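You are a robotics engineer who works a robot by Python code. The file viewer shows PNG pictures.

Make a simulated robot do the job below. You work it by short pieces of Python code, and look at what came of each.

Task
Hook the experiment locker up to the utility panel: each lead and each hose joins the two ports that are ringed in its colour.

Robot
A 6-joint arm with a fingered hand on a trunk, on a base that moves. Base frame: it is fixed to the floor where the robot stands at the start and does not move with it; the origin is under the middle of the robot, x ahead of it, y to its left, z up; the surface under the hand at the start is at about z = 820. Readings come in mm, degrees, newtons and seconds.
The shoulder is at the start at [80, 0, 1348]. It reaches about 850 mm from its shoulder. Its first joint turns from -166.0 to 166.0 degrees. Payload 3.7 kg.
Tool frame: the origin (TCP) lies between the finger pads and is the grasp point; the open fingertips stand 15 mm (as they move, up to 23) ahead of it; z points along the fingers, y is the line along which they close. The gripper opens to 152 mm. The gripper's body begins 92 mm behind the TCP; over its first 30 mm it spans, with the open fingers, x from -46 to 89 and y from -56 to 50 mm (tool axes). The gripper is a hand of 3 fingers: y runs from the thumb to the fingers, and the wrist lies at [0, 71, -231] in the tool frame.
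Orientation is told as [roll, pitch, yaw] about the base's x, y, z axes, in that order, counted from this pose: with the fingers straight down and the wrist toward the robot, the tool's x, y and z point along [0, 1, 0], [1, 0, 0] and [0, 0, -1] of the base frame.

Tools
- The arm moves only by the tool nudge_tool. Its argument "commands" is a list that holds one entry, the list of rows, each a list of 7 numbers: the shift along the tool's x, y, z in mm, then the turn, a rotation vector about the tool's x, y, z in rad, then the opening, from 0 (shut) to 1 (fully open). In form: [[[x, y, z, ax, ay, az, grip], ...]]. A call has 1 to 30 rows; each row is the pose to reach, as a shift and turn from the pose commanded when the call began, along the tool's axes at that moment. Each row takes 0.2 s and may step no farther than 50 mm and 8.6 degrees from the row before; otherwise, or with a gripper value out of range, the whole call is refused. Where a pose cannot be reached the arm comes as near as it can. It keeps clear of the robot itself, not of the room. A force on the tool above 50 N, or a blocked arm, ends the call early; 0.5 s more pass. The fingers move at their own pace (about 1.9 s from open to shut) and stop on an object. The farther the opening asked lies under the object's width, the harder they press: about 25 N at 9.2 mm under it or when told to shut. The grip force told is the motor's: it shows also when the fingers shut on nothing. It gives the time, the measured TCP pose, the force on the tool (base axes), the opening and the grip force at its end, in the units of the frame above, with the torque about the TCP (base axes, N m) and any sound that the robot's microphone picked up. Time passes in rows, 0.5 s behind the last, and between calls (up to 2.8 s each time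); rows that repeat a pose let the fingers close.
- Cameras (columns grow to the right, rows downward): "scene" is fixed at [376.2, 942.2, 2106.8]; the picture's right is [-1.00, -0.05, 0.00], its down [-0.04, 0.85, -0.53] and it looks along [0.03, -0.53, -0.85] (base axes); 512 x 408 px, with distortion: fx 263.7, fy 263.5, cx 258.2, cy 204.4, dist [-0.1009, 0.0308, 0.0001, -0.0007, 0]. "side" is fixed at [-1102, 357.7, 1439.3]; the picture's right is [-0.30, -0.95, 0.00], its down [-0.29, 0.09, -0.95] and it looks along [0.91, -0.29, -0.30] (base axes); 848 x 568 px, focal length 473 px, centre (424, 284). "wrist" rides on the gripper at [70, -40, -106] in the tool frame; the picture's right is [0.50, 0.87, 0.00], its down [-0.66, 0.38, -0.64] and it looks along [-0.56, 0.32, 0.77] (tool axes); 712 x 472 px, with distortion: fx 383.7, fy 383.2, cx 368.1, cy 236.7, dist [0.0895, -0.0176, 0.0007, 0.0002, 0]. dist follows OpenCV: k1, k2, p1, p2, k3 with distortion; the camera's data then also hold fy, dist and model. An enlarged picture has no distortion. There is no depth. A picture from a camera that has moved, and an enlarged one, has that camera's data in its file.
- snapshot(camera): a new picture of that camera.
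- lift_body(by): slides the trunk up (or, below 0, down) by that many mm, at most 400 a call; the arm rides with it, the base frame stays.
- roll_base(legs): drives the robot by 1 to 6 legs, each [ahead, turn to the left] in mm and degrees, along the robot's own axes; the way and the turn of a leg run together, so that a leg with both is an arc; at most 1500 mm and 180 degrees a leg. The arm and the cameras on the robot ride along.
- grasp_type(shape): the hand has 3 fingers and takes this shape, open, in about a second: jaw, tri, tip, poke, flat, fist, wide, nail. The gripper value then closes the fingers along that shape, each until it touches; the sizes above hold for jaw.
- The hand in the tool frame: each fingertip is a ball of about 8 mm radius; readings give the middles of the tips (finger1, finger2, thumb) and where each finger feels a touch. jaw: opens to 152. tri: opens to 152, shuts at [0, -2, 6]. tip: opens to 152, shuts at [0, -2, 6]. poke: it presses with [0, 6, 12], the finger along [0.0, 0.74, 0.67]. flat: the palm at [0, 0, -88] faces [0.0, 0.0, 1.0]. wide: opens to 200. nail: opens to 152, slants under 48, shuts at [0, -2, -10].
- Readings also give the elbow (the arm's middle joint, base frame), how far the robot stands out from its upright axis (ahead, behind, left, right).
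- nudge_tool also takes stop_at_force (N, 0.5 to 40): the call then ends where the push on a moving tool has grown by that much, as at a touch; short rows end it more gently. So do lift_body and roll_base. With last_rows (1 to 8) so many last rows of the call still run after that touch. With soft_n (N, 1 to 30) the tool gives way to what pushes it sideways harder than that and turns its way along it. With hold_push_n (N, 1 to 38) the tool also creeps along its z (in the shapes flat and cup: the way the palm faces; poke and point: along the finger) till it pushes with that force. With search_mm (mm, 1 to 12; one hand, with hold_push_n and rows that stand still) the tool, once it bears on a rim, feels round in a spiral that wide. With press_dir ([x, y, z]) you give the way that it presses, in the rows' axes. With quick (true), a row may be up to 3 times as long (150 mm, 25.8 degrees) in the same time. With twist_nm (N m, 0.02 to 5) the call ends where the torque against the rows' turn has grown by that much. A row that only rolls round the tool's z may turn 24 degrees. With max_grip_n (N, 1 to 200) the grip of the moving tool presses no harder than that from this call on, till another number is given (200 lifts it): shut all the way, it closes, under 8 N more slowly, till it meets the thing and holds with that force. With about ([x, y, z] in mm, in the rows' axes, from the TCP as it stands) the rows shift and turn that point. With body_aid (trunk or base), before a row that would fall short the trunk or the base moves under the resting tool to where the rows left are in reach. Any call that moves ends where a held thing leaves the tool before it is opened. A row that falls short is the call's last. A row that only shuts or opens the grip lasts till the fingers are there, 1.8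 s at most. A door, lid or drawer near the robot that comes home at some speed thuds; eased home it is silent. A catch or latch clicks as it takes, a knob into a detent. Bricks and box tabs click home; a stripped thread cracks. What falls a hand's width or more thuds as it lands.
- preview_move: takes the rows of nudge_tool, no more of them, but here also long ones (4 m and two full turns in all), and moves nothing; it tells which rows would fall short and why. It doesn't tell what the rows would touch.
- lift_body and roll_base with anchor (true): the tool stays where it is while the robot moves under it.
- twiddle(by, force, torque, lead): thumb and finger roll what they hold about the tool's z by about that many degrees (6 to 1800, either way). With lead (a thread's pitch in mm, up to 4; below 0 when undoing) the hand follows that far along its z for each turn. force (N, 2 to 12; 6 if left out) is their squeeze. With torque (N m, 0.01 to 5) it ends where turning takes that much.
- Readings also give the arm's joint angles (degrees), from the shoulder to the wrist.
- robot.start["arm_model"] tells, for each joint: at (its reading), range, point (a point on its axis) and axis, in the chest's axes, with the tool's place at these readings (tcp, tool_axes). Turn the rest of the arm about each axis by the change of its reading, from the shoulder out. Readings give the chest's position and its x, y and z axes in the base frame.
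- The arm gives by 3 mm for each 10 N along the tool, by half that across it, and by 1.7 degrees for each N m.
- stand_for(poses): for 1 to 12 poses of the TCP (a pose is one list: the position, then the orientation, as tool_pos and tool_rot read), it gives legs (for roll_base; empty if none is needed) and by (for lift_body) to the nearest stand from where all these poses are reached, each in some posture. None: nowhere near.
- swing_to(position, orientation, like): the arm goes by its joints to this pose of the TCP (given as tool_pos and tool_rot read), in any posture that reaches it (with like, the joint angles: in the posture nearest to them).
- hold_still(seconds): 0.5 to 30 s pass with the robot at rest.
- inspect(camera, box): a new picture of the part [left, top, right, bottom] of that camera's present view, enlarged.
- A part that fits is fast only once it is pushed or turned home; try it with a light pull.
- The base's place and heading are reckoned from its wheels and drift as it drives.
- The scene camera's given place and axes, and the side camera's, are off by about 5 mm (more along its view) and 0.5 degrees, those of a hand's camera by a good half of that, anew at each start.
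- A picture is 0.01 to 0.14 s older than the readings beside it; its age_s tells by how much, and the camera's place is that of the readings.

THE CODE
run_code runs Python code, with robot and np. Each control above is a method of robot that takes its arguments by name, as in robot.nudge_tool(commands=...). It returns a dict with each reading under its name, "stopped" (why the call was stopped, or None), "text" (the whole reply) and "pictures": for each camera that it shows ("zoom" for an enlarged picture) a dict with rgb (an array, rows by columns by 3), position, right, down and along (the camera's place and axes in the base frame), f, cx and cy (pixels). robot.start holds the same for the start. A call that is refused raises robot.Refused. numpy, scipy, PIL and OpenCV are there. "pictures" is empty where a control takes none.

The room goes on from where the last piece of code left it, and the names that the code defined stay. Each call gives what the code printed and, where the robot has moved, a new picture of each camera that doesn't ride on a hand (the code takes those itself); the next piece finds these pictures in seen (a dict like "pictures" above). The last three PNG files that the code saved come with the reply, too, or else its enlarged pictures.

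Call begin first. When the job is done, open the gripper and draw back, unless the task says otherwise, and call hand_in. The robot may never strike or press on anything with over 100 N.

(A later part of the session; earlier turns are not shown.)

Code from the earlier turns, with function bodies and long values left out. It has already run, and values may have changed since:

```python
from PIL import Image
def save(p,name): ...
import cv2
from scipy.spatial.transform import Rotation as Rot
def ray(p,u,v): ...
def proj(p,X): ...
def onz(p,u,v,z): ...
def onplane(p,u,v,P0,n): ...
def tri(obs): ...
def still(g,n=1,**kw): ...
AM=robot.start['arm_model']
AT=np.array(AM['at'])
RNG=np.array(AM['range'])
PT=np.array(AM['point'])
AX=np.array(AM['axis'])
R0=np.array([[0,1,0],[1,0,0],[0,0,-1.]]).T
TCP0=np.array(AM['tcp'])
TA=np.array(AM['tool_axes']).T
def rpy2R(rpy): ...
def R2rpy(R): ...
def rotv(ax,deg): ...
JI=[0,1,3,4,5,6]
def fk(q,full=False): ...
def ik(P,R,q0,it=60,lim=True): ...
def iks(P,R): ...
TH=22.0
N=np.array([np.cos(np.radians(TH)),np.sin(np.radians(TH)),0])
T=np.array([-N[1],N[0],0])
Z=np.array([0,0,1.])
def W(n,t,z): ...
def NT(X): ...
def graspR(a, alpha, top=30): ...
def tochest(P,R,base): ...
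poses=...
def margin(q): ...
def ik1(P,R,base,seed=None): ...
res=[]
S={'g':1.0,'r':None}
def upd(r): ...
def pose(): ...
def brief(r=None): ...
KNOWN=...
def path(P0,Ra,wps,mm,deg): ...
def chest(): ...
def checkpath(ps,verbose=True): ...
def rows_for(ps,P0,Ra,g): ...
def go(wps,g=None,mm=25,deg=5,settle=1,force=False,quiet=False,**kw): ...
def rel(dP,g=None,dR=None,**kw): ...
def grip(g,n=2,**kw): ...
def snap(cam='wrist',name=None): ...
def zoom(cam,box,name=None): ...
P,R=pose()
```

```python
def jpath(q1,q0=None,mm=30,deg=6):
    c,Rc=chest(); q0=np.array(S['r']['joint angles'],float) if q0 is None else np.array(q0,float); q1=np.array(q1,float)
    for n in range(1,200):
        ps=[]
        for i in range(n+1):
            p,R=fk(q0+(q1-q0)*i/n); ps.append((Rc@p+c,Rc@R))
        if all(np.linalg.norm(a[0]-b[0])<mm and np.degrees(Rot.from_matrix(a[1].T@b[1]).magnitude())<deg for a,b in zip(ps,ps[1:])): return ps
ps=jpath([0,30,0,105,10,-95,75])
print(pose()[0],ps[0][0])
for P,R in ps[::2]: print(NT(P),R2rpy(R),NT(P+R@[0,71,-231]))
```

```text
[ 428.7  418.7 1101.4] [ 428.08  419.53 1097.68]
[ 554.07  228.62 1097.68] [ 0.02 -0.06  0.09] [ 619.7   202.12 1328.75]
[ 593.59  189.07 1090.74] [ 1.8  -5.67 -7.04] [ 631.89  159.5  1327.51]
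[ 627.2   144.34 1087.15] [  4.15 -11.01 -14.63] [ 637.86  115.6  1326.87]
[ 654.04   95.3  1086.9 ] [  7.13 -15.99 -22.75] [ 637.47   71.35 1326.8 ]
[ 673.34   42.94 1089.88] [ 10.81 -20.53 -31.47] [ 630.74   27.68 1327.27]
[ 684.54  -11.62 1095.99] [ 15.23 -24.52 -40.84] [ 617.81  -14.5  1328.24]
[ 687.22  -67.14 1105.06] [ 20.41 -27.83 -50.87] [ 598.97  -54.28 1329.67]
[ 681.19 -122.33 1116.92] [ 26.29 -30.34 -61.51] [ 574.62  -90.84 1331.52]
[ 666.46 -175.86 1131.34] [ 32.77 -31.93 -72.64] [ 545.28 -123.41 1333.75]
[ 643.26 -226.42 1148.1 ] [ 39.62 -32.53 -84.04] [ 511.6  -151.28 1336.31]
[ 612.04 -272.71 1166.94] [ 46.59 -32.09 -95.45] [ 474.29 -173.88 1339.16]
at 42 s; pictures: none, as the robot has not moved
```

```python
ps=jpath([-45,20,0,118,10,-108,70])
for P,R in ps[::2]+ps[-1:]: print(NT(P),np.hypot(*P[:2]).round(),R2rpy(R),NT(P+R@[0,71,-231]))
```

```text
[ 554.07  228.62 1097.68] 599.0 [ 0.02 -0.06  0.09] [ 619.7   202.12 1328.75]
[ 584.05  221.45 1080.06] 625.0 [ 3.07 -9.66 -3.76] [ 606.85  196.7  1319.37]
[ 601.32  208.92 1073.76] 637.0 [  7.61 -18.56  -9.22] [ 580.71  185.64 1313.42]
[ 604.91  190.78 1078.74] 634.0 [ 14.08 -26.33 -16.65] [ 541.92  169.22 1311.05]
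[ 594.32  166.94 1094.46] 617.0 [ 22.82 -32.38 -26.36] [ 491.44  147.83 1312.3 ]
[ 569.51  137.51 1120.02] 586.0 [ 33.74 -36.04 -38.21] [ 430.53  122.02 1317.12]
[ 551.9   120.8  1136.12] 565.0 [ 39.77 -36.77 -44.68] [ 396.64  107.66 1320.84]
at 42 s; pictures: none, as the robot has not moved
```

```python
go(ps[1:],mm=35,deg=7)
r=upd(robot.roll_base(legs=[[0,84],[226,0],[0,-62]])); brief(); print(r['robot x, y, heading'],r['chest position'],r['stands out'])
w=snap('wrist','a.png')
```

```text
t 45.4 NT [ 550.82  120.43 1131.3 ] rot [39.8, -36.8, -44.6] F [-0.39  0.37  0.  ] Tq [0.   0.01 0.02] w 52.3 gf 0.1 q [-45.0, 19.0, 0.0, 117.4, 9.9, -106.4, 69.7] stop None
t 53.7 NT [ 581.08  508.45 1131.8 ] rot [39.7, -36.7, -23.5] F [-0.13  0.48 -0.6 ] Tq [ 0.   -0.04 -0.01] w 52.3 gf 0.0 q [-45.0, 19.1, 0.0, 117.3, 10.1, -106.5, 69.7] stop None
[26.5, 222.0, 21.1] [26.3, 225.3, 1461.7] [502.0, 268.0, 412.0, 304.0]
at 54 s; pictures: scene, side, a.png
```

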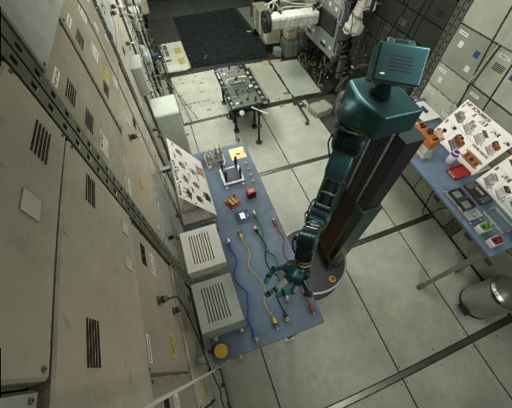

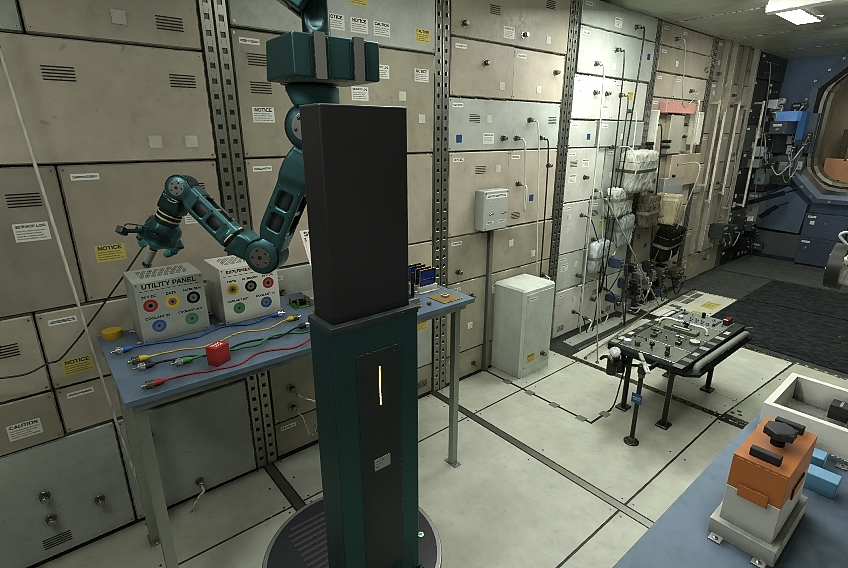

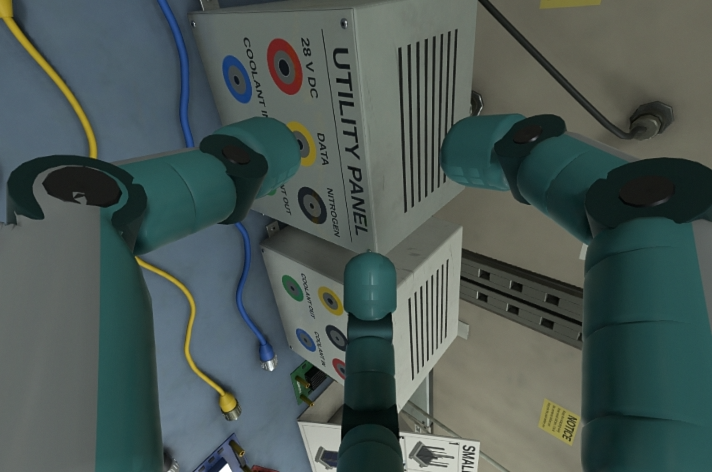

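```python
upd(robot.lift_body(by=-60)); brief()
go([(W(560,480,1060),graspR(N,40))])
upd(robot.lift_body(by=-70)); brief()
grip(1.0)
views=[]
def view(name=None):
    upd(robot.hold_still(seconds=0.5))
    p=snap('wrist',name); P,R=pose(); v={'p':p,'P':P,'R':R,'q':S['r']['joint angles']}; views.append(v); return v
go([(W(580,480,960),graspR(N,35))]); view('a.png')
go([(W(600,440,930),graspR(rotv(Z,20)@N,25))]); view('b.png')
go([(W(580,330,950),graspR(rotv(Z,25)@N,25))]); view('c.png')
```

```text
t 55.0 NT [ 582.94  508.77 1075.  ] rot [39.8, -36.7, -23.5] F [-0.24 -0.87  0.5 ] Tq [-0.02 -0.    0.  ] w 52.3 gf 0.1 q [-45.0, 19.3, 0.0, 117.3, 10.0, -106.6, 69.8] stop None
t 56.5 NT [ 557.57  477.5  1060.5 ] rot [45.9, -22.4, -47.6] F [ 0.42 -0.82  0.6 ] Tq [-0.01  0.04  0.01] w 52.3 gf 0.0 q [-46.7, 10.8, 0.0, 124.2, 6.8, -93.0, 93.3] stop None
t 57.9 NT [558.56 478.61 990.4 ] rot [45.9, -22.4, -47.5] F [-0.84 -0.2   0.4 ] Tq [ 0.01 -0.02 -0.01] w 52.3 gf 0.1 q [-46.8, 11.1, 0.0, 124.3, 6.8, -93.5, 93.3] stop None
t 59.9 NT [558.49 478.42 989.9 ] rot [45.8, -22.5, -47.4] F [-0.15 -0.09  0.13] Tq [ 0.03 -0.    0.02] w 150.6 gf 0.2 q [-46.8, 11.0, 0.0, 124.3, 6.8, -93.4, 93.3] stop None
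   tips [[72.8, 42.3, 6.8], [-73.6, 42.4, 6.3], [-0.1, -84.8, 5.7]]
t 60.8 NT [579.65 480.34 960.6 ] rot [51.0, -24.1, -50.1] F [-0.73 -0.46  0.7 ] Tq [-0.02 -0.    0.01] w 150.6 gf 0.0 q [-46.3, 7.8, 0.0, 117.6, 4.2, -80.3, 89.8] stop None
t 62.9 NT [600.35 441.88 929.7 ] rot [62.1, -26.9, -34.4] F [0.22 0.02 0.1 ] Tq [ 0.04 -0.01 -0.03] w 150.6 gf 0.2 q [-26.5, -2.2, 0.0, 114.8, 32.1, -70.7, 46.1] stop None
t 64.8 NT [580.77 329.1  950.9 ] rot [61.7, -27.2, -29.1] F [-0.04 -0.63 -0.6 ] Tq [ 0.   -0.02 -0.01] w 150.6 gf 0.0 q [0.1, -7.2, 0.0, 124.7, 48.3, -93.3, 27.0] stop None
at 65 s; pictures: scene, side, a.png, b.png, c.png
```

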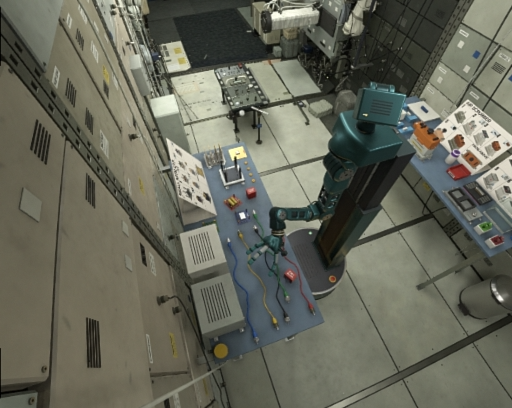

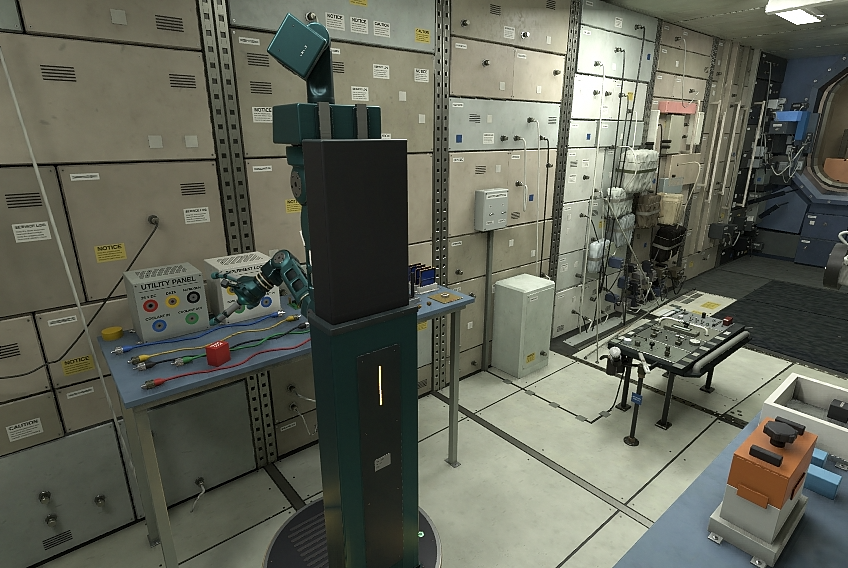

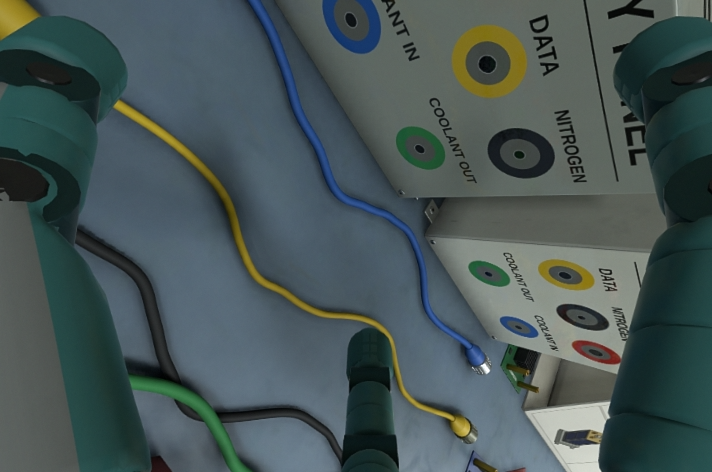

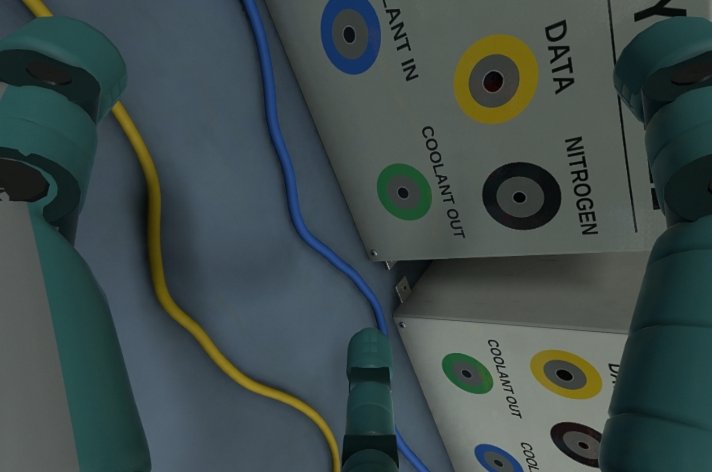

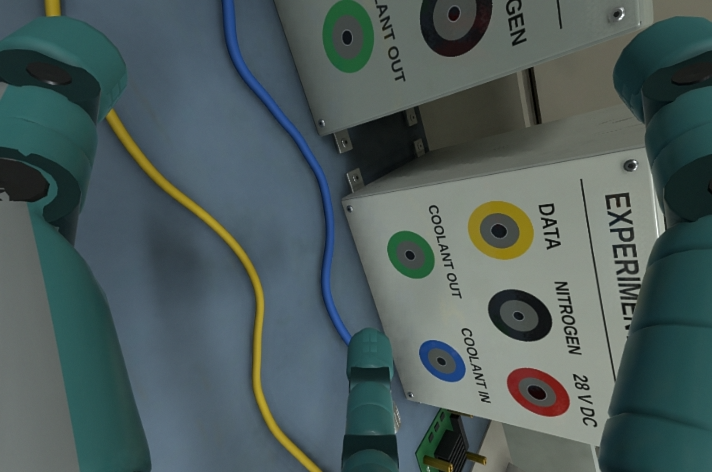

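```python
go([(W(610,220,940),graspR(rotv(Z,10)@N,25,20))]); view('a.png'); print(NT(S['r']['elbow']))
go([(W(610,230,960),graspR(rotv(Z,0)@N,30,-20))]); view(); print(NT(S['r']['elbow']))
go([(W(600,400,980),graspR(rotv(Z,0)@N,35,-15))]); view('b.png'); print(NT(S['r']['elbow']))
go([(W(610,500,950),graspR(rotv(Z,15)@N,30,0))]); view(); print(NT(S['r']['elbow']))
go([(W(610,540,940),graspR(rotv(Z,20)@N,25,40))]); view('c.png'); print(NT(S['r']['elbow']))
```

```text
t 66.7 NT [608.68 219.57 937.7 ] rot [63.7, -18.1, -49.1] F [ 0.33 -0.24  0.  ] Tq [0.02 0.   0.03] w 150.6 gf 0.1 q [17.2, -7.0, 0.0, 119.7, 54.9, -88.6, 30.0] stop None
[180.7  196.84 982.5 ]
t 69.7 NT [610.98 230.08 960.8 ] rot [57.8, 17.4, -78.5] F [-0.06 -0.41  1.2 ] Tq [-0.01  0.02 -0.03] w 150.6 gf 0.0 q [7.9, -13.1, 0.0, 125.0, 58.8, -56.8, 70.5] stop None
[147.  204.2 988.4]
t 72.2 NT [601.78 399.24 980.9 ] rot [54.3, 12.3, -76.9] F [ 0.28  0.96 -0.3 ] Tq [-0.04 -0.01  0.01] w 150.6 gf 0.1 q [-33.8, -4.2, 0.0, 125.9, 9.4, -49.6, 115.3] stop None
[198.48 201.63 983.8 ]
t 74.8 NT [608.07 499.16 948.3 ] rot [59.9, -0.1, -53.3] F [ 0.05 -0.67  0.7 ] Tq [0.01 0.01 0.02] w 150.6 gf 0.1 q [-38.0, 2.8, 0.0, 110.6, 26.3, -50.8, 84.2] stop None
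[231.9  226.41 988.7 ]
t 77.6 NT [608.47 540.74 940.7 ] rot [58.9, -35.5, -28.0] F [-0.52 -0.22 -0.2 ] Tq [-0.02 -0.    0.01] w 150.6 gf 0.2 q [-42.1, 10.0, 0.0, 104.5, 16.9, -71.7, 54.2] stop None
[258.88 256.07 999.1 ]
at 78 s; pictures: scene, side, a.png, b.png, c.png
```

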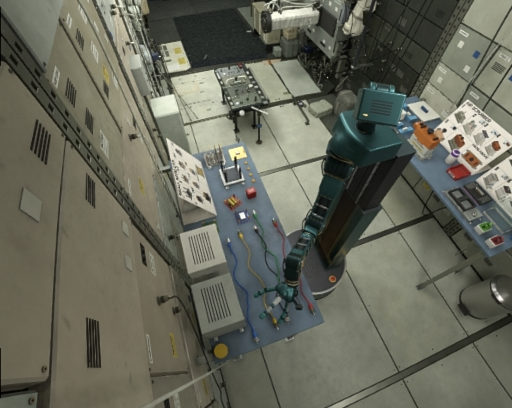

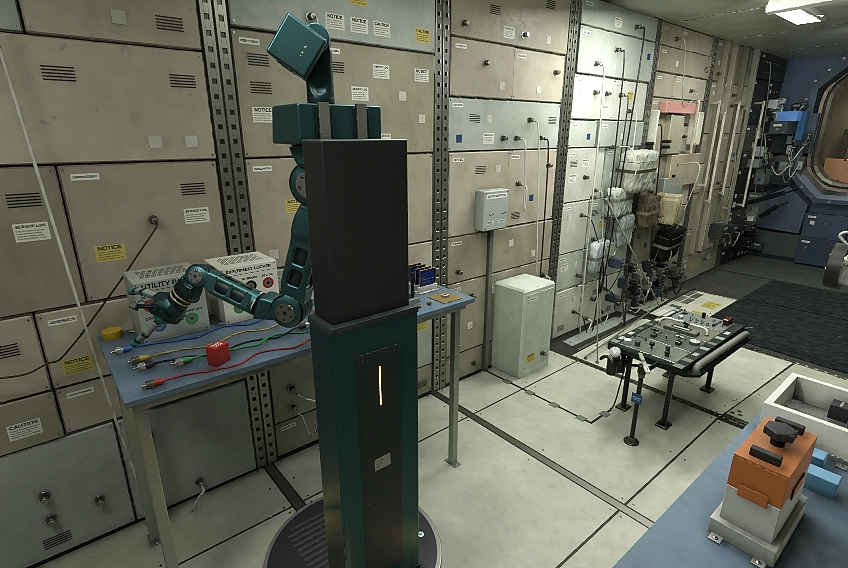

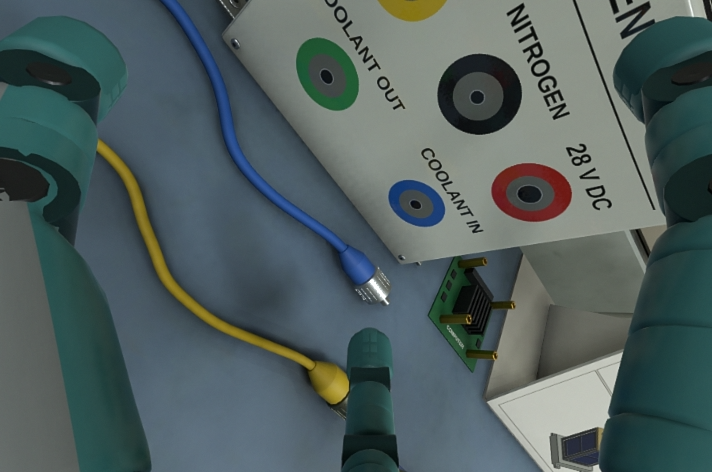

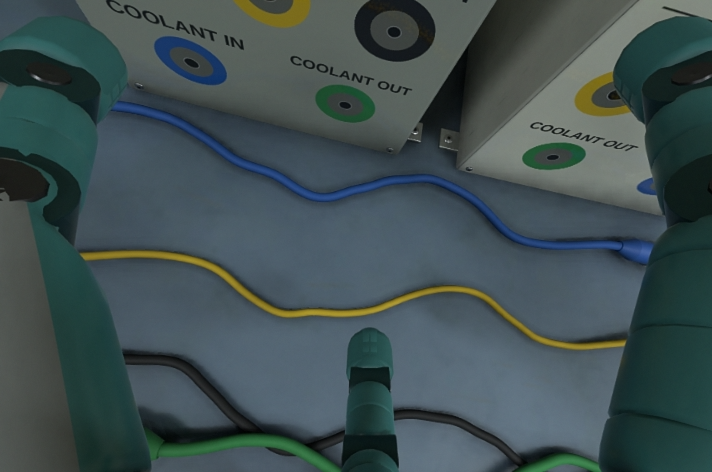

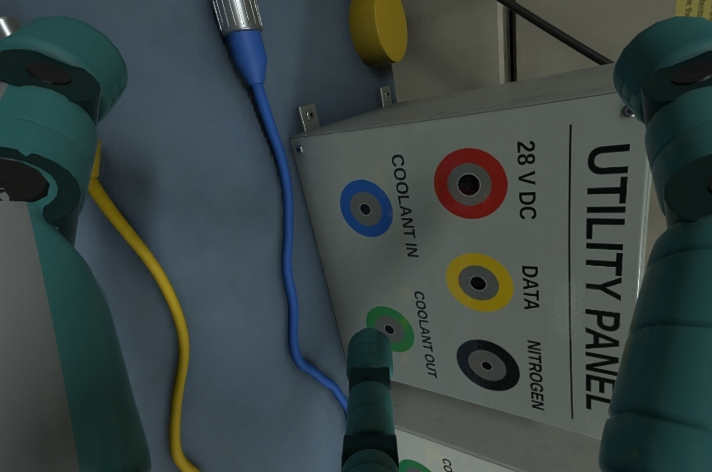

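```python
man={0:dict(Ub=(351,20),Uy=(487,64),Ug=(420,148),Uk=(520,154),Lg=(489,274),Ly=(565,275),Lk=(582,317),Lb=(519,327),Lr=(596,352)),
1:dict(Ub=(349,35),Uy=(493,82),Ug=(403,192),Uk=(519,197),Lg=(466,374),Ly=(565,375)),
2:dict(Ug=(347,37),Uk=(454,13),Lg=(410,255),Ly=(499,231),Lk=(518,316),Lb=(442,361),Lr=(537,392)),
3:dict(Lg=(326,76),Lk=(477,97),Lb=(415,204),Lr=(530,194)),
5:dict(Ub=(191,63),Ug=(345,105),Uk=(395,32),Lg=(553,157)),
7:dict(Ub=(365,209),Ur=(469,184),Uy=(478,283),Uk=(486,365),Ug=(389,329))}
ports={}
for k in ['Ub','Ug','Uy','Uk','Lb','Lg','Lr','Ly','Lk']:
    X,e=tri([(views[i]['p'],*m[k]) for i,m in man.items() if k in m]); ports[k]=X; print(k,NT(X),e)
ports['Ur']=onplane(views[7]['p'],469,184,ports['Uy'],N); print(NT(ports['Ur']))
def rect(p,C,ex,ey,half,res):
    hx,hy=(half,half) if np.isscalar(half) else half
    gx=np.arange(-hx,hx+res/2,res); gy=np.arange(-hy,hy+res/2,res)
    X=C+gx[None,:,None]*ex+gy[:,None,None]*ey
    uv=proj(p,X.reshape(-1,3)).reshape(len(gy),len(gx),2).astype(np.float32)
    return cv2.remap(np.asarray(p['rgb']).astype(np.uint8),uv[...,0],uv[...,1],cv2.INTER_CUBIC)
rowsi=[np.hstack([rect(v['p'],ports[k],-T,-Z,25,0.4) for k in ports]) for v in views]
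Image.fromarray(np.vstack(rowsi)).save('a.png')
for v in views:
    p=v['p']; print(v['R'].T@(p['position']-v['P']), v['R'].T@p['along'],v['R'].T@p['right'])
```

```text
Ub [711.49 508.31 873.99] [1.27 0.89 0.41 1.93]
Ug [710.15 412.02 875.5 ] [1.64 0.15 1.87 1.93 2.49]
Uy [710.17 459.51 945.79] [1.14 0.48 1.61]
Uk [709.68 397.44 946.27] [1.49 0.2  1.92 1.91 2.42]
Lb [708.75 163.09 876.85] [1.85 0.69 1.56]
Lg [708.47 258.37 877.2 ] [1.6  1.37 0.84 2.1  2.91]
Lr [710.66 146.5  945.92] [1.29 0.63 0.9 ]
Ly [709.7  271.11 946.5 ] [1.03 1.08 0.67]
Lk [709.54 209.98 946.21] [1.54 1.07 1.08]
[710.17 522.07 944.71]
[  69.9   -39.27 -106.42] [-0.56  0.32  0.77] [ 0.5   0.87 -0.  ]
[  68.88  -38.83 -106.49] [-0.56  0.32  0.77] [ 0.5   0.87 -0.  ]
[  69.32  -41.54 -106.26] [-0.56  0.32  0.77] [ 0.5   0.87 -0.  ]
[  70.71  -40.28 -105.94] [-0.56  0.32  0.77] [0.5  0.87 0.  ]
[  69.8   -40.95 -107.78] [-0.56  0.32  0.76] [ 0.5   0.87 -0.  ]
[  68.42  -41.46 -107.79] [-0.56  0.32  0.77] [ 0.5   0.87 -0.  ]
[  70.68  -41.85 -107.53] [-0.56  0.32  0.77] [0.5  0.86 0.  ]
[  70.95  -40.61 -105.81] [-0.56  0.32  0.76] [0.5  0.87 0.  ]
at 78 s; pictures: a.png
```

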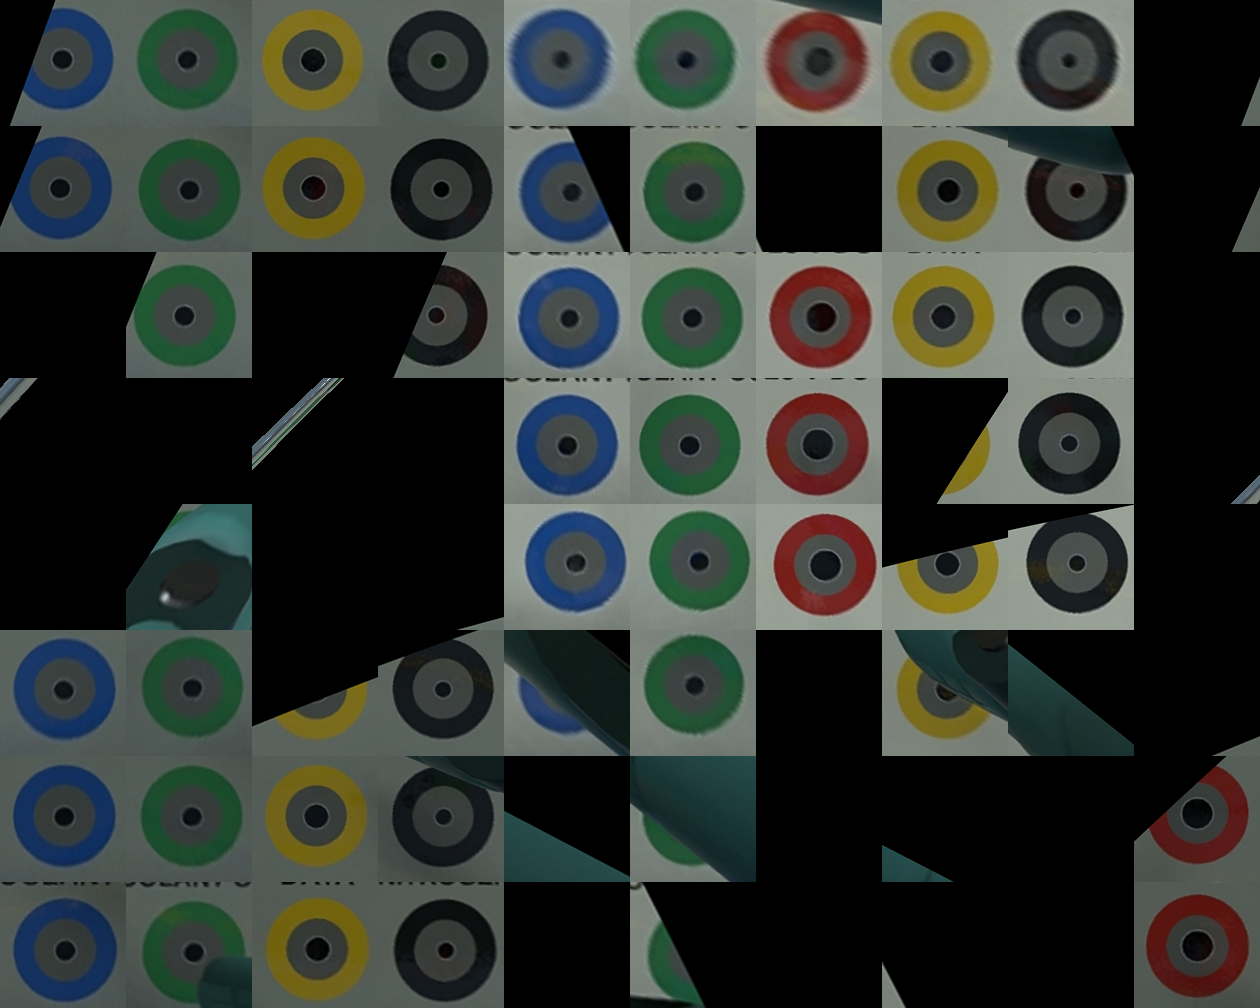

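```python
from scipy.optimize import least_squares, minimize
from scipy.ndimage import map_coordinates, gaussian_filter
def ringfit(p,C,res=0.2,half=28,rad=(12.0,20.0),minfrac=0.75):
    uv=proj(p,C)[0]; H,Wd=p['rgb'].shape[:2]
    if not(0<uv[0]<Wd and 0<uv[1]<H) or (C-p['position'])@p['along']<30: return None
    im=rect(p,C,-T,-Z,half,res).astype(float); c=np.array([half/res]*2)
    im=np.stack([gaussian_filter(im[...,k],1.0) for k in range(3)],-1)
    th=np.linspace(0,2*np.pi,90,endpoint=False); dirs=np.stack([np.cos(th),np.sin(th)],1)
    for itn,wd in enumerate((3.8,2.0,1.5)):
        pts=[];grp=[]
        for gi,r0 in enumerate(rad):
            rr=np.arange(r0-wd,r0+wd,0.05)
            xy=c+dirs[:,None,:]*rr[None,:,None]/res
            pr=np.stack([map_coordinates(im[...,k],[xy[...,1],xy[...,0]],order=1) for k in range(3)],-1)
            g=np.linalg.norm(np.gradient(pr,axis=1),axis=2); j=g.argmax(1)
            pts.append(c*res+dirs*rr[j][:,None]); grp+= [gi]*len(th)
        pts=np.vstack(pts);grp=np.array(grp)
        f=lambda x: np.linalg.norm(pts-x[:2],axis=1)-x[2:][grp]
        s=least_squares(f,np.r_[c*res,rad],loss='cauchy',f_scale=0.2); c=s.x[:2]/res
    frac=(np.abs(s.fun)<0.45).mean()
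    if frac<minfrac: return None
    X=C-T*(s.x[0]-half)-Z*(s.x[1]-half)
    return proj(p,X)[0],s.x[2:],frac
obs=[]
for i,v in enumerate(views):
    for k in ports:
        o=ringfit(v['p'],ports[k])
        if o is not None: obs.append((i,k,o[0])); 
print(len(obs),[(i,k) for i,k,_ in obs])
keys=list(ports)
def corr(p,he,dP=np.zeros(3),dr=np.zeros(3)):
    Rc=np.stack([p['right'],p['down'],p['along']],1); U,_,Vt=np.linalg.svd(Rc); Rc=U@Vt
    q=dict(p); q['position']=np.array(p['position'])+Rc@he[:3]+dP; Rn=Rot.from_rotvec(np.radians(dr)).as_matrix()@Rc@Rot.from_rotvec(np.radians(he[3:])).as_matrix()
    q['right'],q['down'],q['along']=Rn.T; return q
def BA(sp,sr):
    nv=len(views)
    def f(x):
        he=x[:6];X=x[6:36].reshape(10,3);d=x[36:].reshape(nv,6)
        cams=[corr(v['p'],he,d[i,:3],d[i,3:]) for i,v in enumerate(views)]
        e=[(proj(cams[i],X[keys.index(k)])[0]-uv)/0.25 for i,k,uv in obs]
        return np.r_[np.ravel(e),he[:3]/3,he[3:]/0.3,d[:,:3].ravel()/sp,d[:,3:].ravel()/sr]
    s=least_squares(f,np.r_[np.zeros(6),np.ravel([ports[k] for k in keys]),np.zeros(6*nv)])
    cov=np.linalg.inv(s.jac.T@s.jac)
    print('sp',sp,'cost',s.cost,'pix rms',0.25*np.sqrt((s.fun[:2*len(obs)]**2).mean()),'he',s.x[:6],'sd',np.sqrt(np.diag(cov))[:6])
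    return s
for sp,sr in ((0.05,0.01),(0.3,0.05),(0.8,0.08)):
    s=BA(sp,sr)
print(s.x[36:].reshape(-1,6))
for k,X in zip(keys,s.x[6:36].reshape(10,3)): print(k,NT(X))
print(views[0]['p']['right'].tolist())
```

```text
43 [(0, 'Ug'), (0, 'Uy'), (0, 'Uk'), (0, 'Lb'), (0, 'Lg'), (0, 'Lr'), (0, 'Ly'), (0, 'Lk'), (1, 'Ub'), (1, 'Ug'), (1, 'Uy'), (1, 'Uk'), (1, 'Lg'), (1, 'Ly'), (1, 'Lk'), (2, 'Ug'), (2, 'Lb'), (2, 'Lg'), (2, 'Lr'), (2, 'Ly'), (2, 'Lk'), (3, 'Lb'), (3, 'Lg'), (3, 'Lr'), (3, 'Lk'), (4, 'Lb'), (4, 'Lg'), (4, 'Lr'), (4, 'Ly'), (4, 'Lk'), (5, 'Ub'), (5, 'Ug'), (5, 'Uk'), (5, 'Lg'), (6, 'Ub'), (6, 'Ug'), (6, 'Uy'), (6, 'Uk'), (7, 'Ub'), (7, 'Ug'), (7, 'Uy'), (7, 'Uk'), (7, 'Ur')]
sp 0.05 cost 164.2976480910784 pix rms 0.3704915622153518 he [ 1.09  0.91  4.97 -0.22 -0.47 -0.15] sd [0.28 0.28 0.36 0.06 0.05 0.03]
sp 0.3 cost 24.051614614800773 pix rms 0.12182307855368447 he [ 0.36  0.72  4.75 -0.25 -0.26 -0.08] sd [0.59 0.69 1.02 0.09 0.09 0.07]
sp 0.8 cost 12.574086099513075 pix rms 0.1035748797440903 he [ 0.31  1.13  3.54 -0.25 -0.18 -0.08] sd [0.99 1.24 1.78 0.12 0.12 0.13]
[[-0.51 -0.06 -0.46  0.01  0.03  0.03]
 [-0.32  0.28 -0.22 -0.02  0.    0.03]
 [-0.57 -0.06 -0.12 -0.02 -0.01 -0.02]
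 [ 0.29 -0.58  0.79  0.01 -0.04 -0.04]
 [-0.04  0.43  0.19  0.03  0.04 -0.  ]
 [ 0.15 -0.03 -0.29  0.03  0.02 -0.01]
 [ 0.22 -0.11 -0.4  -0.01  0.01 -0.01]
 [ 0.76  0.14  0.51 -0.   -0.04  0.03]]
Ub [708.4  506.13 874.08]
Ug [708.48 410.15 873.93]
Uy [708.4  457.96 943.98]
Uk [708.38 396.02 943.93]
Lb [709.03 159.62 873.11]
Lg [708.84 256.1  873.55]
Lr [709.43 144.94 943.1 ]
Ly [708.62 269.83 943.49]
Lk [709.19 207.57 943.39]
Ur [23563.65 -6330.12 -6484.36]
[0.6467, -0.2815, 0.7089]
at 78 s; pictures: none, as the robot has not moved
```

```python
s=BA(0.4,0.05); HE=s.x[:6].copy()
for k,X in zip(keys,s.x[6:36].reshape(10,3)): ports[k]=X
ports['Ur']=ports['Uy']+62*T
for k in keys: print(k,NT(ports[k]))
def wsnap(name=None): return corr(snap('wrist',name),HE)
def wzoom(box,name=None): return corr(zoom('wrist',box,name),HE)
from PIL import ImageDraw
def tablemap(p,n0,t0,half,res=0.5,z=832,name=None,step=20):
    # image: right = -t, up = +n
    hx,hy=(half,half) if np.isscalar(half) else half
    im=Image.fromarray(rect(p,W(n0,t0,z),-T,-N,(hx,hy),res)); d=ImageDraw.Draw(im)
    for t in np.arange(np.ceil((t0-hx)/step)*step,t0+hx,step):
        x=(t0+hx-t)/res; d.line([(x,0),(x,8)],fill='white'); d.text((x-8,9),str(int(t)),fill='white')
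    for n in np.arange(np.ceil((n0-hy)/step)*step,n0+hy,step):
        y=(n0+hy-n)/res; d.line([(0,y),(8,y)],fill='white'); d.text((10,y-5),str(int(n)),fill='white')
    for t in np.arange(np.ceil((t0-hx)/step)*step,t0+hx,step):
        for n in np.arange(np.ceil((n0-hy)/step)*step,n0+hy,step):
            x=(t0+hx-t)/res;y=(n0+hy-n)/res; d.ellipse([x-1,y-1,x+1,y+1],fill='white')
    if name: im.save(name)
    return im
go([(W(560,640,960),graspR(rotv(Z,45)@N,35,10))]); m1=wsnap('a.png')
tablemap(m1,540,520,(200,200),0.4,name='b.png')
```

```text
code16:45: RuntimeWarning: invalid value encountered in sqrt
  print('sp',sp,'cost',s.cost,'pix rms',0.25*np.sqrt((s.fun[:2*len(obs)]**2).mean()),'he',s.x[:6],'sd',np.sqrt(np.diag(cov))[:6])
sp 0.4 cost 19.972315783447353 pix rms 0.11674842692164215 he [ 0.35  0.84  4.56 -0.25 -0.24 -0.08] sd [0.67 0.82 1.19 0.1  0.09 0.08]
Ub [708.97 506.12 873.38]
Ug [709.06 410.14 873.18]
Uy [709.04 457.88 943.24]
Uk [708.95 395.99 943.17]
Lb [709.67 159.83 872.18]
Lg [709.41 256.23 872.72]
Lr [710.12 145.11 942.08]
Ly [709.22 269.92 942.59]
Lk [709.82 207.7  942.44]
Ur [709.04 519.88 943.24]
t 79.7 NT [561.   640.27 959.4 ] rot [54.5, -8.1, -17.6] F [ 0.07  0.19 -0.4 ] Tq [ 0.02 -0.01 -0.03] w 150.6 gf 0.0 q [-43.4, 19.2, 0.0, 96.4, 42.7, -75.2, 61.8] stop None
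at 80 s; pictures: scene, side, a.png, b.png
```

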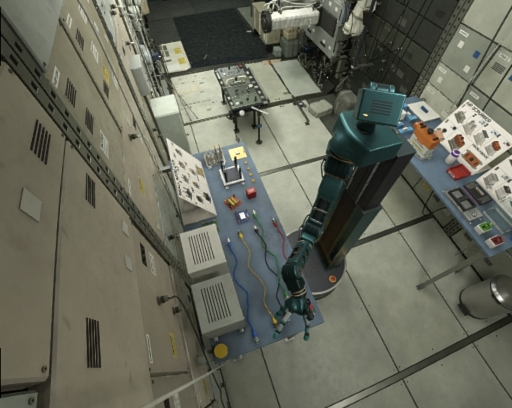

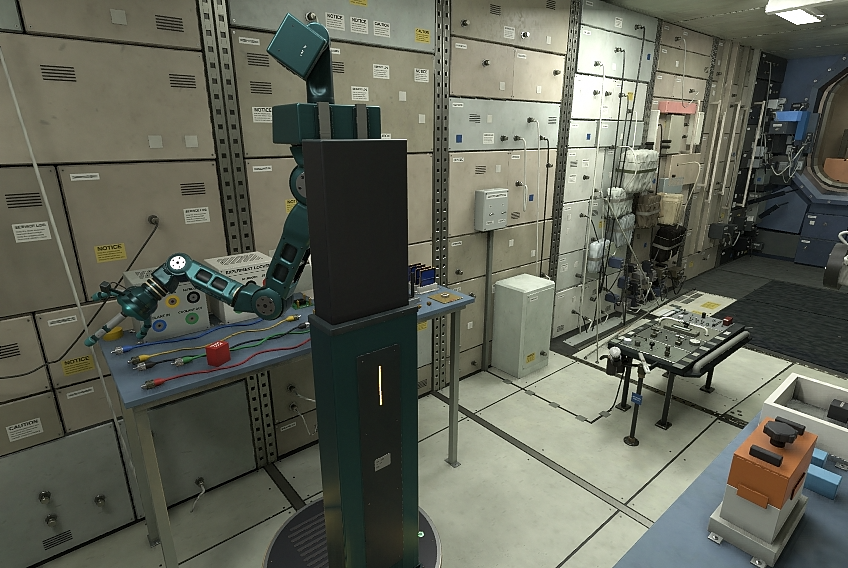

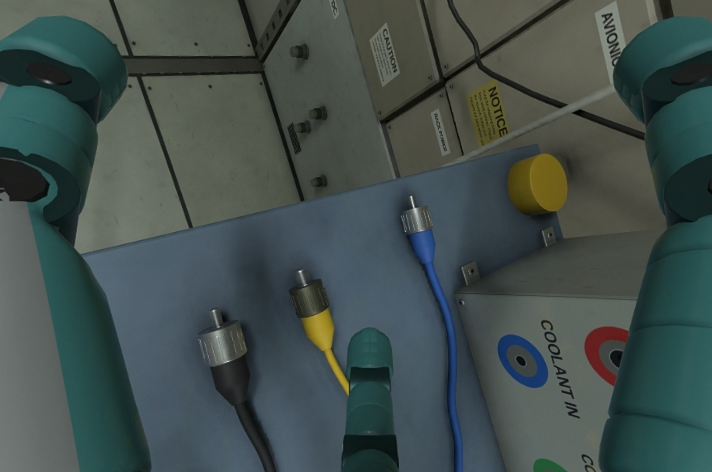

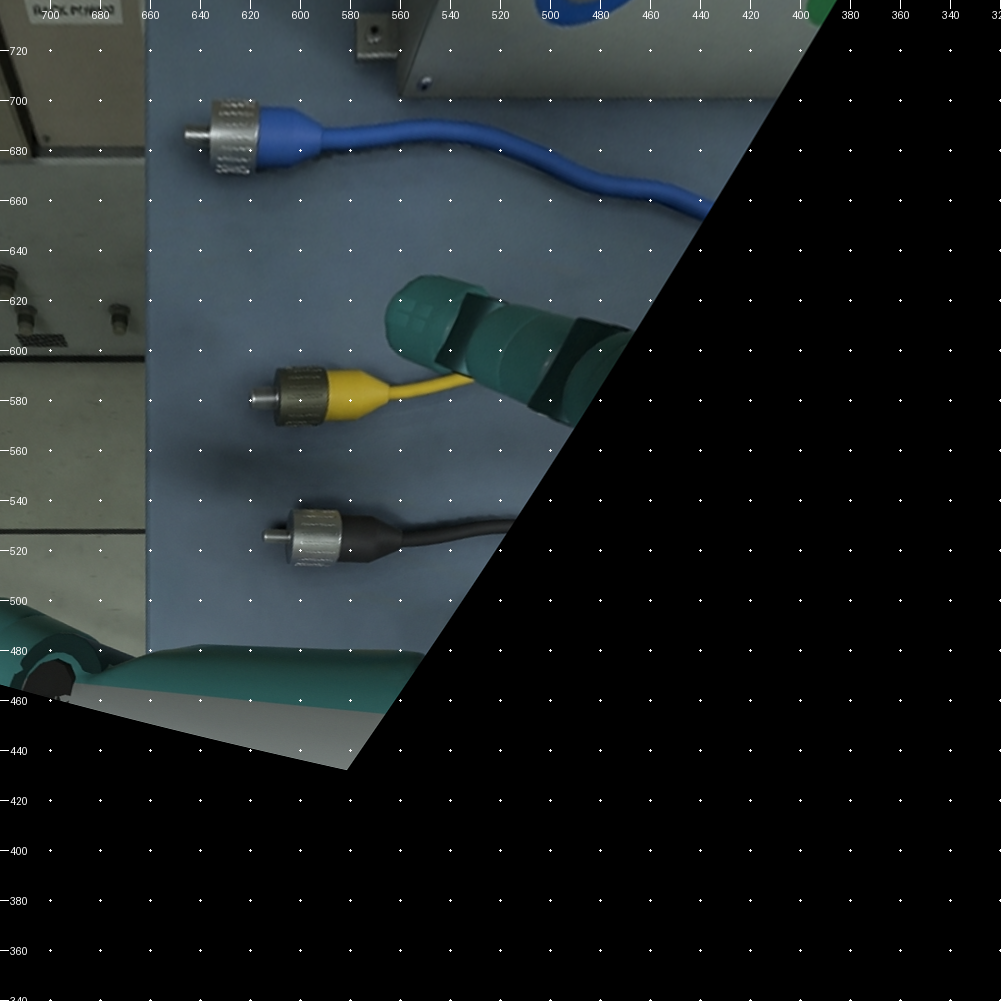

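```python
def zoomat(X,halfmm,name=None,cam='wrist',base=None):
    p=base or (wsnap() if cam=='wrist' else snap(cam)); uv=proj(p,X)[0]; d=(X-p['position'])@p['along']; h=p['f']*halfmm/d
    H,Wd=p['rgb'].shape[:2]; hx=h*Wd/H
    box=[max(0,uv[0]-hx),max(0,uv[1]-h),min(Wd,uv[0]+hx),min(H,uv[1]+h)]
    return wzoom(box,name) if cam=='wrist' else zoom(cam,box,name)
zk1=zoomat(W(526,588,831),35,'a.png'); zy1=zoomat(W(582,592,831),35); zb1=zoomat(W(684,618,831),35)
go([(W(570,570,900),graspR(rotv(Z,20)@N,45,0))]); m2=wsnap('b.png')
zk2=zoomat(W(526,588,831),35,'c.png'); zy2=zoomat(W(582,592,831),35); zb2=zoomat(W(684,618,831),35)
```

```text
t 81.5 NT [571.41 568.87 900.9 ] rot [45.1, 0.1, -47.5] F [-0.09  0.04 -0.9 ] Tq [-0.01 -0.04  0.02] w 150.6 gf 0.1 q [-45.6, 11.0, 0.0, 99.7, 25.2, -58.7, 94.4] stop None
at 82 s; pictures: scene, side, a.png, b.png, c.png
```

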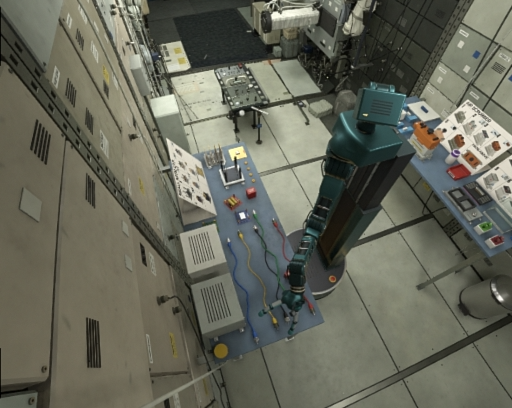

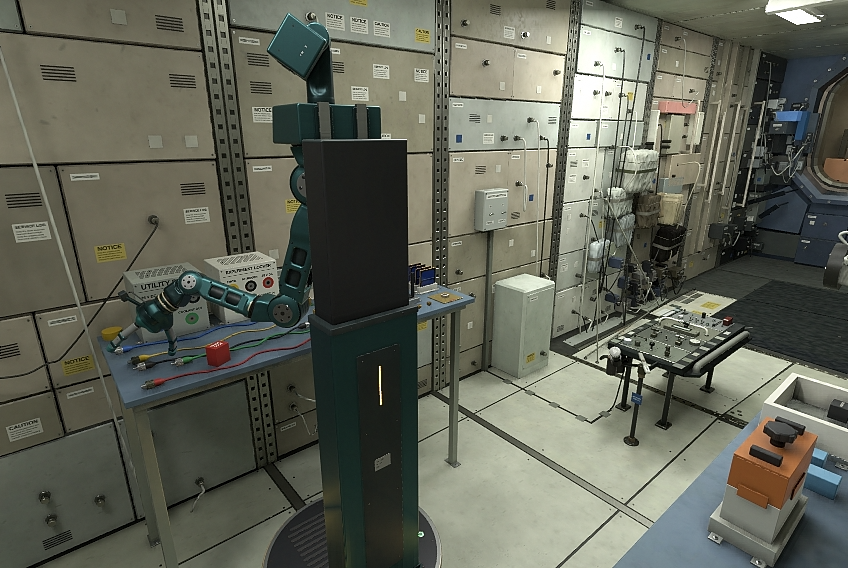

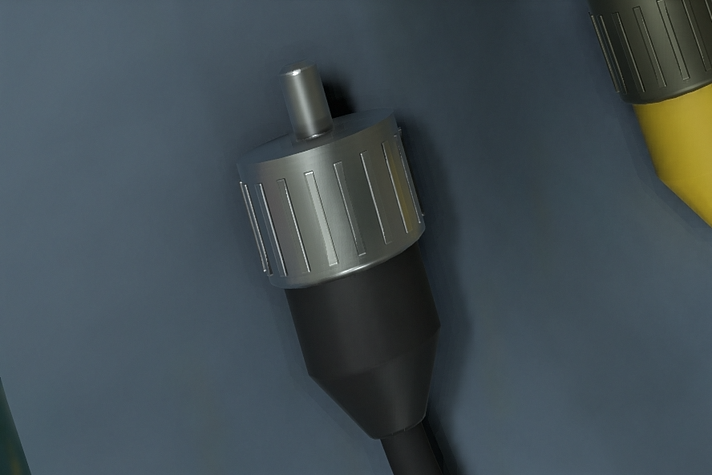

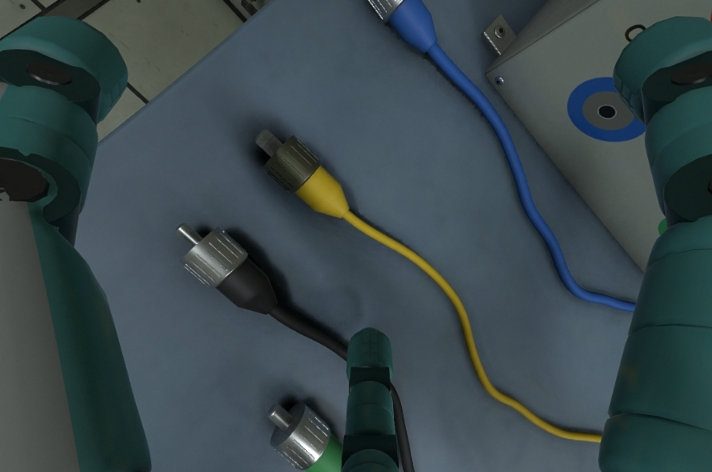

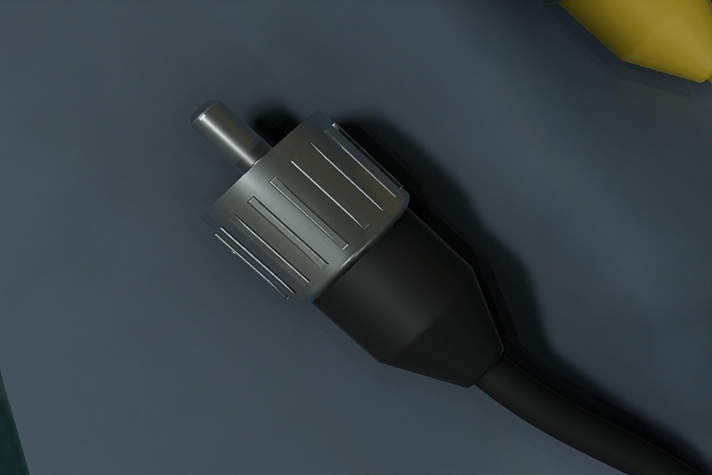

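```python
Xt,e1=tri([(zk1,297,68),(zk2,204,111)]); Xc,e2=tri([(zk1,399,425),(zk2,488,368)]); print(NT(Xt),e1,NT(Xc),e2,np.linalg.norm(Xt-Xc))
# model: C = centre of the collar's front face, a = direction of the pin. s runs backward from C
MOD=dict(Lp=11.0,Rc=11.5,Lc=18.0,Rb=9.8,Lb=31.0,Le=43.0,Re=4.0)
RP=dict(k=2.6,b=3.2,g=3.2,y=4.2,r=5.5)
def basis(a):
    u=np.cross(a,Z if abs(a[2])<0.9 else N); u/=np.linalg.norm(u); return u,np.cross(a,u)
def segs(m,rp): return [(-m['Lp'],rp,0,rp),(0,m['Rc'],m['Lc'],m['Rc']),(m['Lc'],m['Rb'],m['Lb'],m['Rb']),(m['Lb'],m['Rb'],m['Le'],m['Re'])]
def inside(X,C,a,m,rp,eps=0.25):
    d=X-C; s=-d@a; r=np.linalg.norm(d+s[...,None]*a,axis=-1); out=np.zeros(s.shape,bool)
    for s0,r0,s1,r1 in segs(m,rp): out|=(s>s0+eps)&(s<s1-eps)&(r<r0+(r1-r0)*(s-s0)/(s1-s0)-eps)
    return out
def mpts(C,a,o,m,rp):
    # contour points and tangents
    d=o-C; so=-d@a; u=d+so*a; D=np.linalg.norm(u); u/=D; v=np.cross(a,u); P=[];Tn=[]
    for s0,r0,s1,r1 in segs(m,rp):
        k=(r1-r0)/(s1-s0); c=np.clip((r0+k*(so-s0))/D,-1,1)
        for sg in (1,-1):
            e=c*u+sg*np.sqrt(1-c*c)*v
            for f in np.linspace(0.12,0.88,10):
                s=s0+f*(s1-s0); P.append(C-s*a+(r0+k*(s-s0))*e); Tn.append(-a+k*e)
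    for s,r,n in ((-m['Lp'],rp*0.85,12),(0,m['Rc']-0.2,40),(m['Lc'],m['Rc']-0.3,40),(m['Le'],m['Re'],12)):
        for th in np.linspace(0,2*np.pi,n,endpoint=False):
            e=np.cos(th)*u+np.sin(th)*v; P.append(C-s*a+r*e); Tn.append(np.cross(a,e))
    return np.array(P),np.array(Tn)
def visible(P,C,a,o,m,rp):
    d=o-P; d/=np.linalg.norm(d,axis=1)[:,None]
    X=P[:,None,:]+d[:,None,:]*np.arange(0.5,60,0.5)[None,:,None]
    return ~inside(X,C,a,m,rp).any(1)
def tealmask(rgb):
    h=cv2.cvtColor(np.asarray(rgb).astype(np.uint8),cv2.COLOR_RGB2HSV).astype(int)
    mk=((h[...,0]>78)&(h[...,0]<97)&(h[...,1]>90)).astype(np.uint8)
    mk=cv2.morphologyEx(mk,cv2.MORPH_OPEN,np.ones((5,5),np.uint8))
    return cv2.dilate(mk,np.ones((9,9),np.uint8))>0
def overlay(p,C,a,col,m=None,extra=None):
    m=m or MOD; im=Image.fromarray(np.clip(255*(np.asarray(p['rgb'])/255.)**0.7,0,255).astype(np.uint8)); d=ImageDraw.Draw(im)
    P,_=mpts(C,a,p['position'],m,RP[col]); vis=visible(P,C,a,p['position'],m,RP[col])
    for x,y in proj(p,P[vis]): d.ellipse([x-1,y-1,x+1,y+1],fill=(255,0,255))
    if extra is not None:
        for x,y in proj(p,extra): d.ellipse([x-1.5,y-1.5,x+1.5,y+1.5],fill=(255,128,0))
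    return im
def fitplug(ps,C,a,col,free=(),wins=(2.0,1.2,0.8,0.5,0.5),prior=None,verbose=True):
    m=dict(MOD); m['rp']=RP[col]; C=np.array(C,float); a=np.array(a,float)/np.linalg.norm(a)
    ims=[np.stack([gaussian_filter(np.sqrt(np.asarray(p['rgb'],float)[...,k]),1.0) for k in range(3)],-1) for p in ps]
    mks=[tealmask(p['rgb']) for p in ps]
    for win in wins:
        data=[]
        for p,im,mk in zip(ps,ims,mks):
            o=p['position']; P,Tn=mpts(C,a,o,m,m['rp']); vis=visible(P,C,a,o,m,m['rp'])
            uv=proj(p,P); tg=proj(p,P+0.1*Tn)-uv; tg/=np.linalg.norm(tg,axis=1)[:,None]+1e-9; nr=np.stack([-tg[:,1],tg[:,0]],1)
            sc=p['f']/((C-o)@p['along']); rr=np.linspace(-1,1,41)*max(win*sc,2.0)
            H,Wd=im.shape[:2]; ok=vis&(uv[:,0]>5)&(uv[:,0]<Wd-5)&(uv[:,1]>5)&(uv[:,1]<H-5)
            g=0
            xy=uv[:,None,None,:]+nr[:,None,None,:]*rr[None,:,None,None]+tg[:,None,None,:]*(np.array([-.3,0,.3])*sc)[None,None,:,None]
            pr=np.stack([map_coordinates(im[...,k],[xy[...,1],xy[...,0]],order=1,mode='nearest').mean(2) for k in range(3)],-1)
            g=np.linalg.norm(np.gradient(pr,axis=1),axis=2)/(rr[1]-rr[0]); j=(g*np.exp(-0.5*(np.linspace(-1,1,41)/1.0)**2)).argmax(1)
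            tgt=uv+nr*rr[j][:,None]; gm=g[np.arange(len(j)),j]
            ti=np.clip(np.round(tgt).astype(int),0,[Wd-1,H-1]); ok&=~mk[ti[:,1],ti[:,0]]&(j>0)&(j<40)&(gm>0.08)
            data.append((p,ok,tgt,nr,sc))
        u,v=basis(a)
        def un(x):
            a2=a+x[3]/20*u+x[4]/20*v; a2/=np.linalg.norm(a2); m2=dict(m)
            for i,k in enumerate(free): m2[k]=m[k]+x[5+i]
            return C+x[:3],a2,m2
        def f(x):
            C2,a2,m2=un(x); e=[]
            for p,ok,tgt,nr,sc in data:
                P,_=mpts(C2,a2,p['position'],m2,m2['rp']); e.append((((proj(p,P)-tgt)*nr).sum(1)/sc)[ok])
            e.append(x*0.01)
            if prior is not None: e.append(prior(C2,a2))
            return np.concatenate(e)
        s=least_squares(f,np.zeros(5+len(free)),loss='cauchy',f_scale=max(0.12,win/6),diff_step=None,max_nfev=15)
        C,a,m=un(s.x)
    if verbose: print('fit n',len(s.fun),'inl',(np.abs(s.fun)<0.25).mean().round(2),'C',NT(C),'a',NT(a).round(3).tolist(),{k:round(m[k],2) for k in free})
    return C,a,m
a0=(Xt-Xc)/np.linalg.norm(Xt-Xc)
C,a,m=fitplug([zk1,zk2],Xt-11*a0,a0,'k',free=('Lp','Rc','Lc','Rb','Lb','Le','Re','rp'))
Image.fromarray(np.hstack([overlay(p,C,a,'k',m) for p in (zk1,zk2)])).save('a.png')
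C2,a2,m2_=fitplug([zy1,zy2],W(581.5,610,830.5),T,'y',free=('Lp','Rc','Lc','Rb','Lb','Le','Re','rp'))
Image.fromarray(np.hstack([overlay(p,C2,a2,'y',m2_) for p in (zy1,zy2)])).save('b.png')
```

```text
[526.28 614.18 830.99] [0.21 0.21] [524.71 558.97 829.28] [0.05 0.05] 55.25766825245769
fit n 319 inl 0.84 C [526.57 604.22 831.15] a [0.051, 0.998, 0.035] {'Lp': np.float64(9.99), 'Rc': np.float64(10.34), 'Lc': np.float64(18.49), 'Rb': np.float64(9.67), 'Lb': np.float64(32.24), 'Le': np.float64(44.64), 'Re': np.float64(4.09), 'rp': np.float64(1.78)}
fit n 301 inl 0.91 C [582.   609.13 830.04] a [-0.045, 0.999, 0.028] {'Lp': np.float64(10.91), 'Rc': np.float64(10.78), 'Lc': np.float64(18.78), 'Rb': np.float64(9.49), 'Lb': np.float64(32.66), 'Le': np.float64(44.49), 'Re': np.float64(3.82), 'rp': np.float64(4.29)}
at 82 s; pictures: a.png, b.png
```

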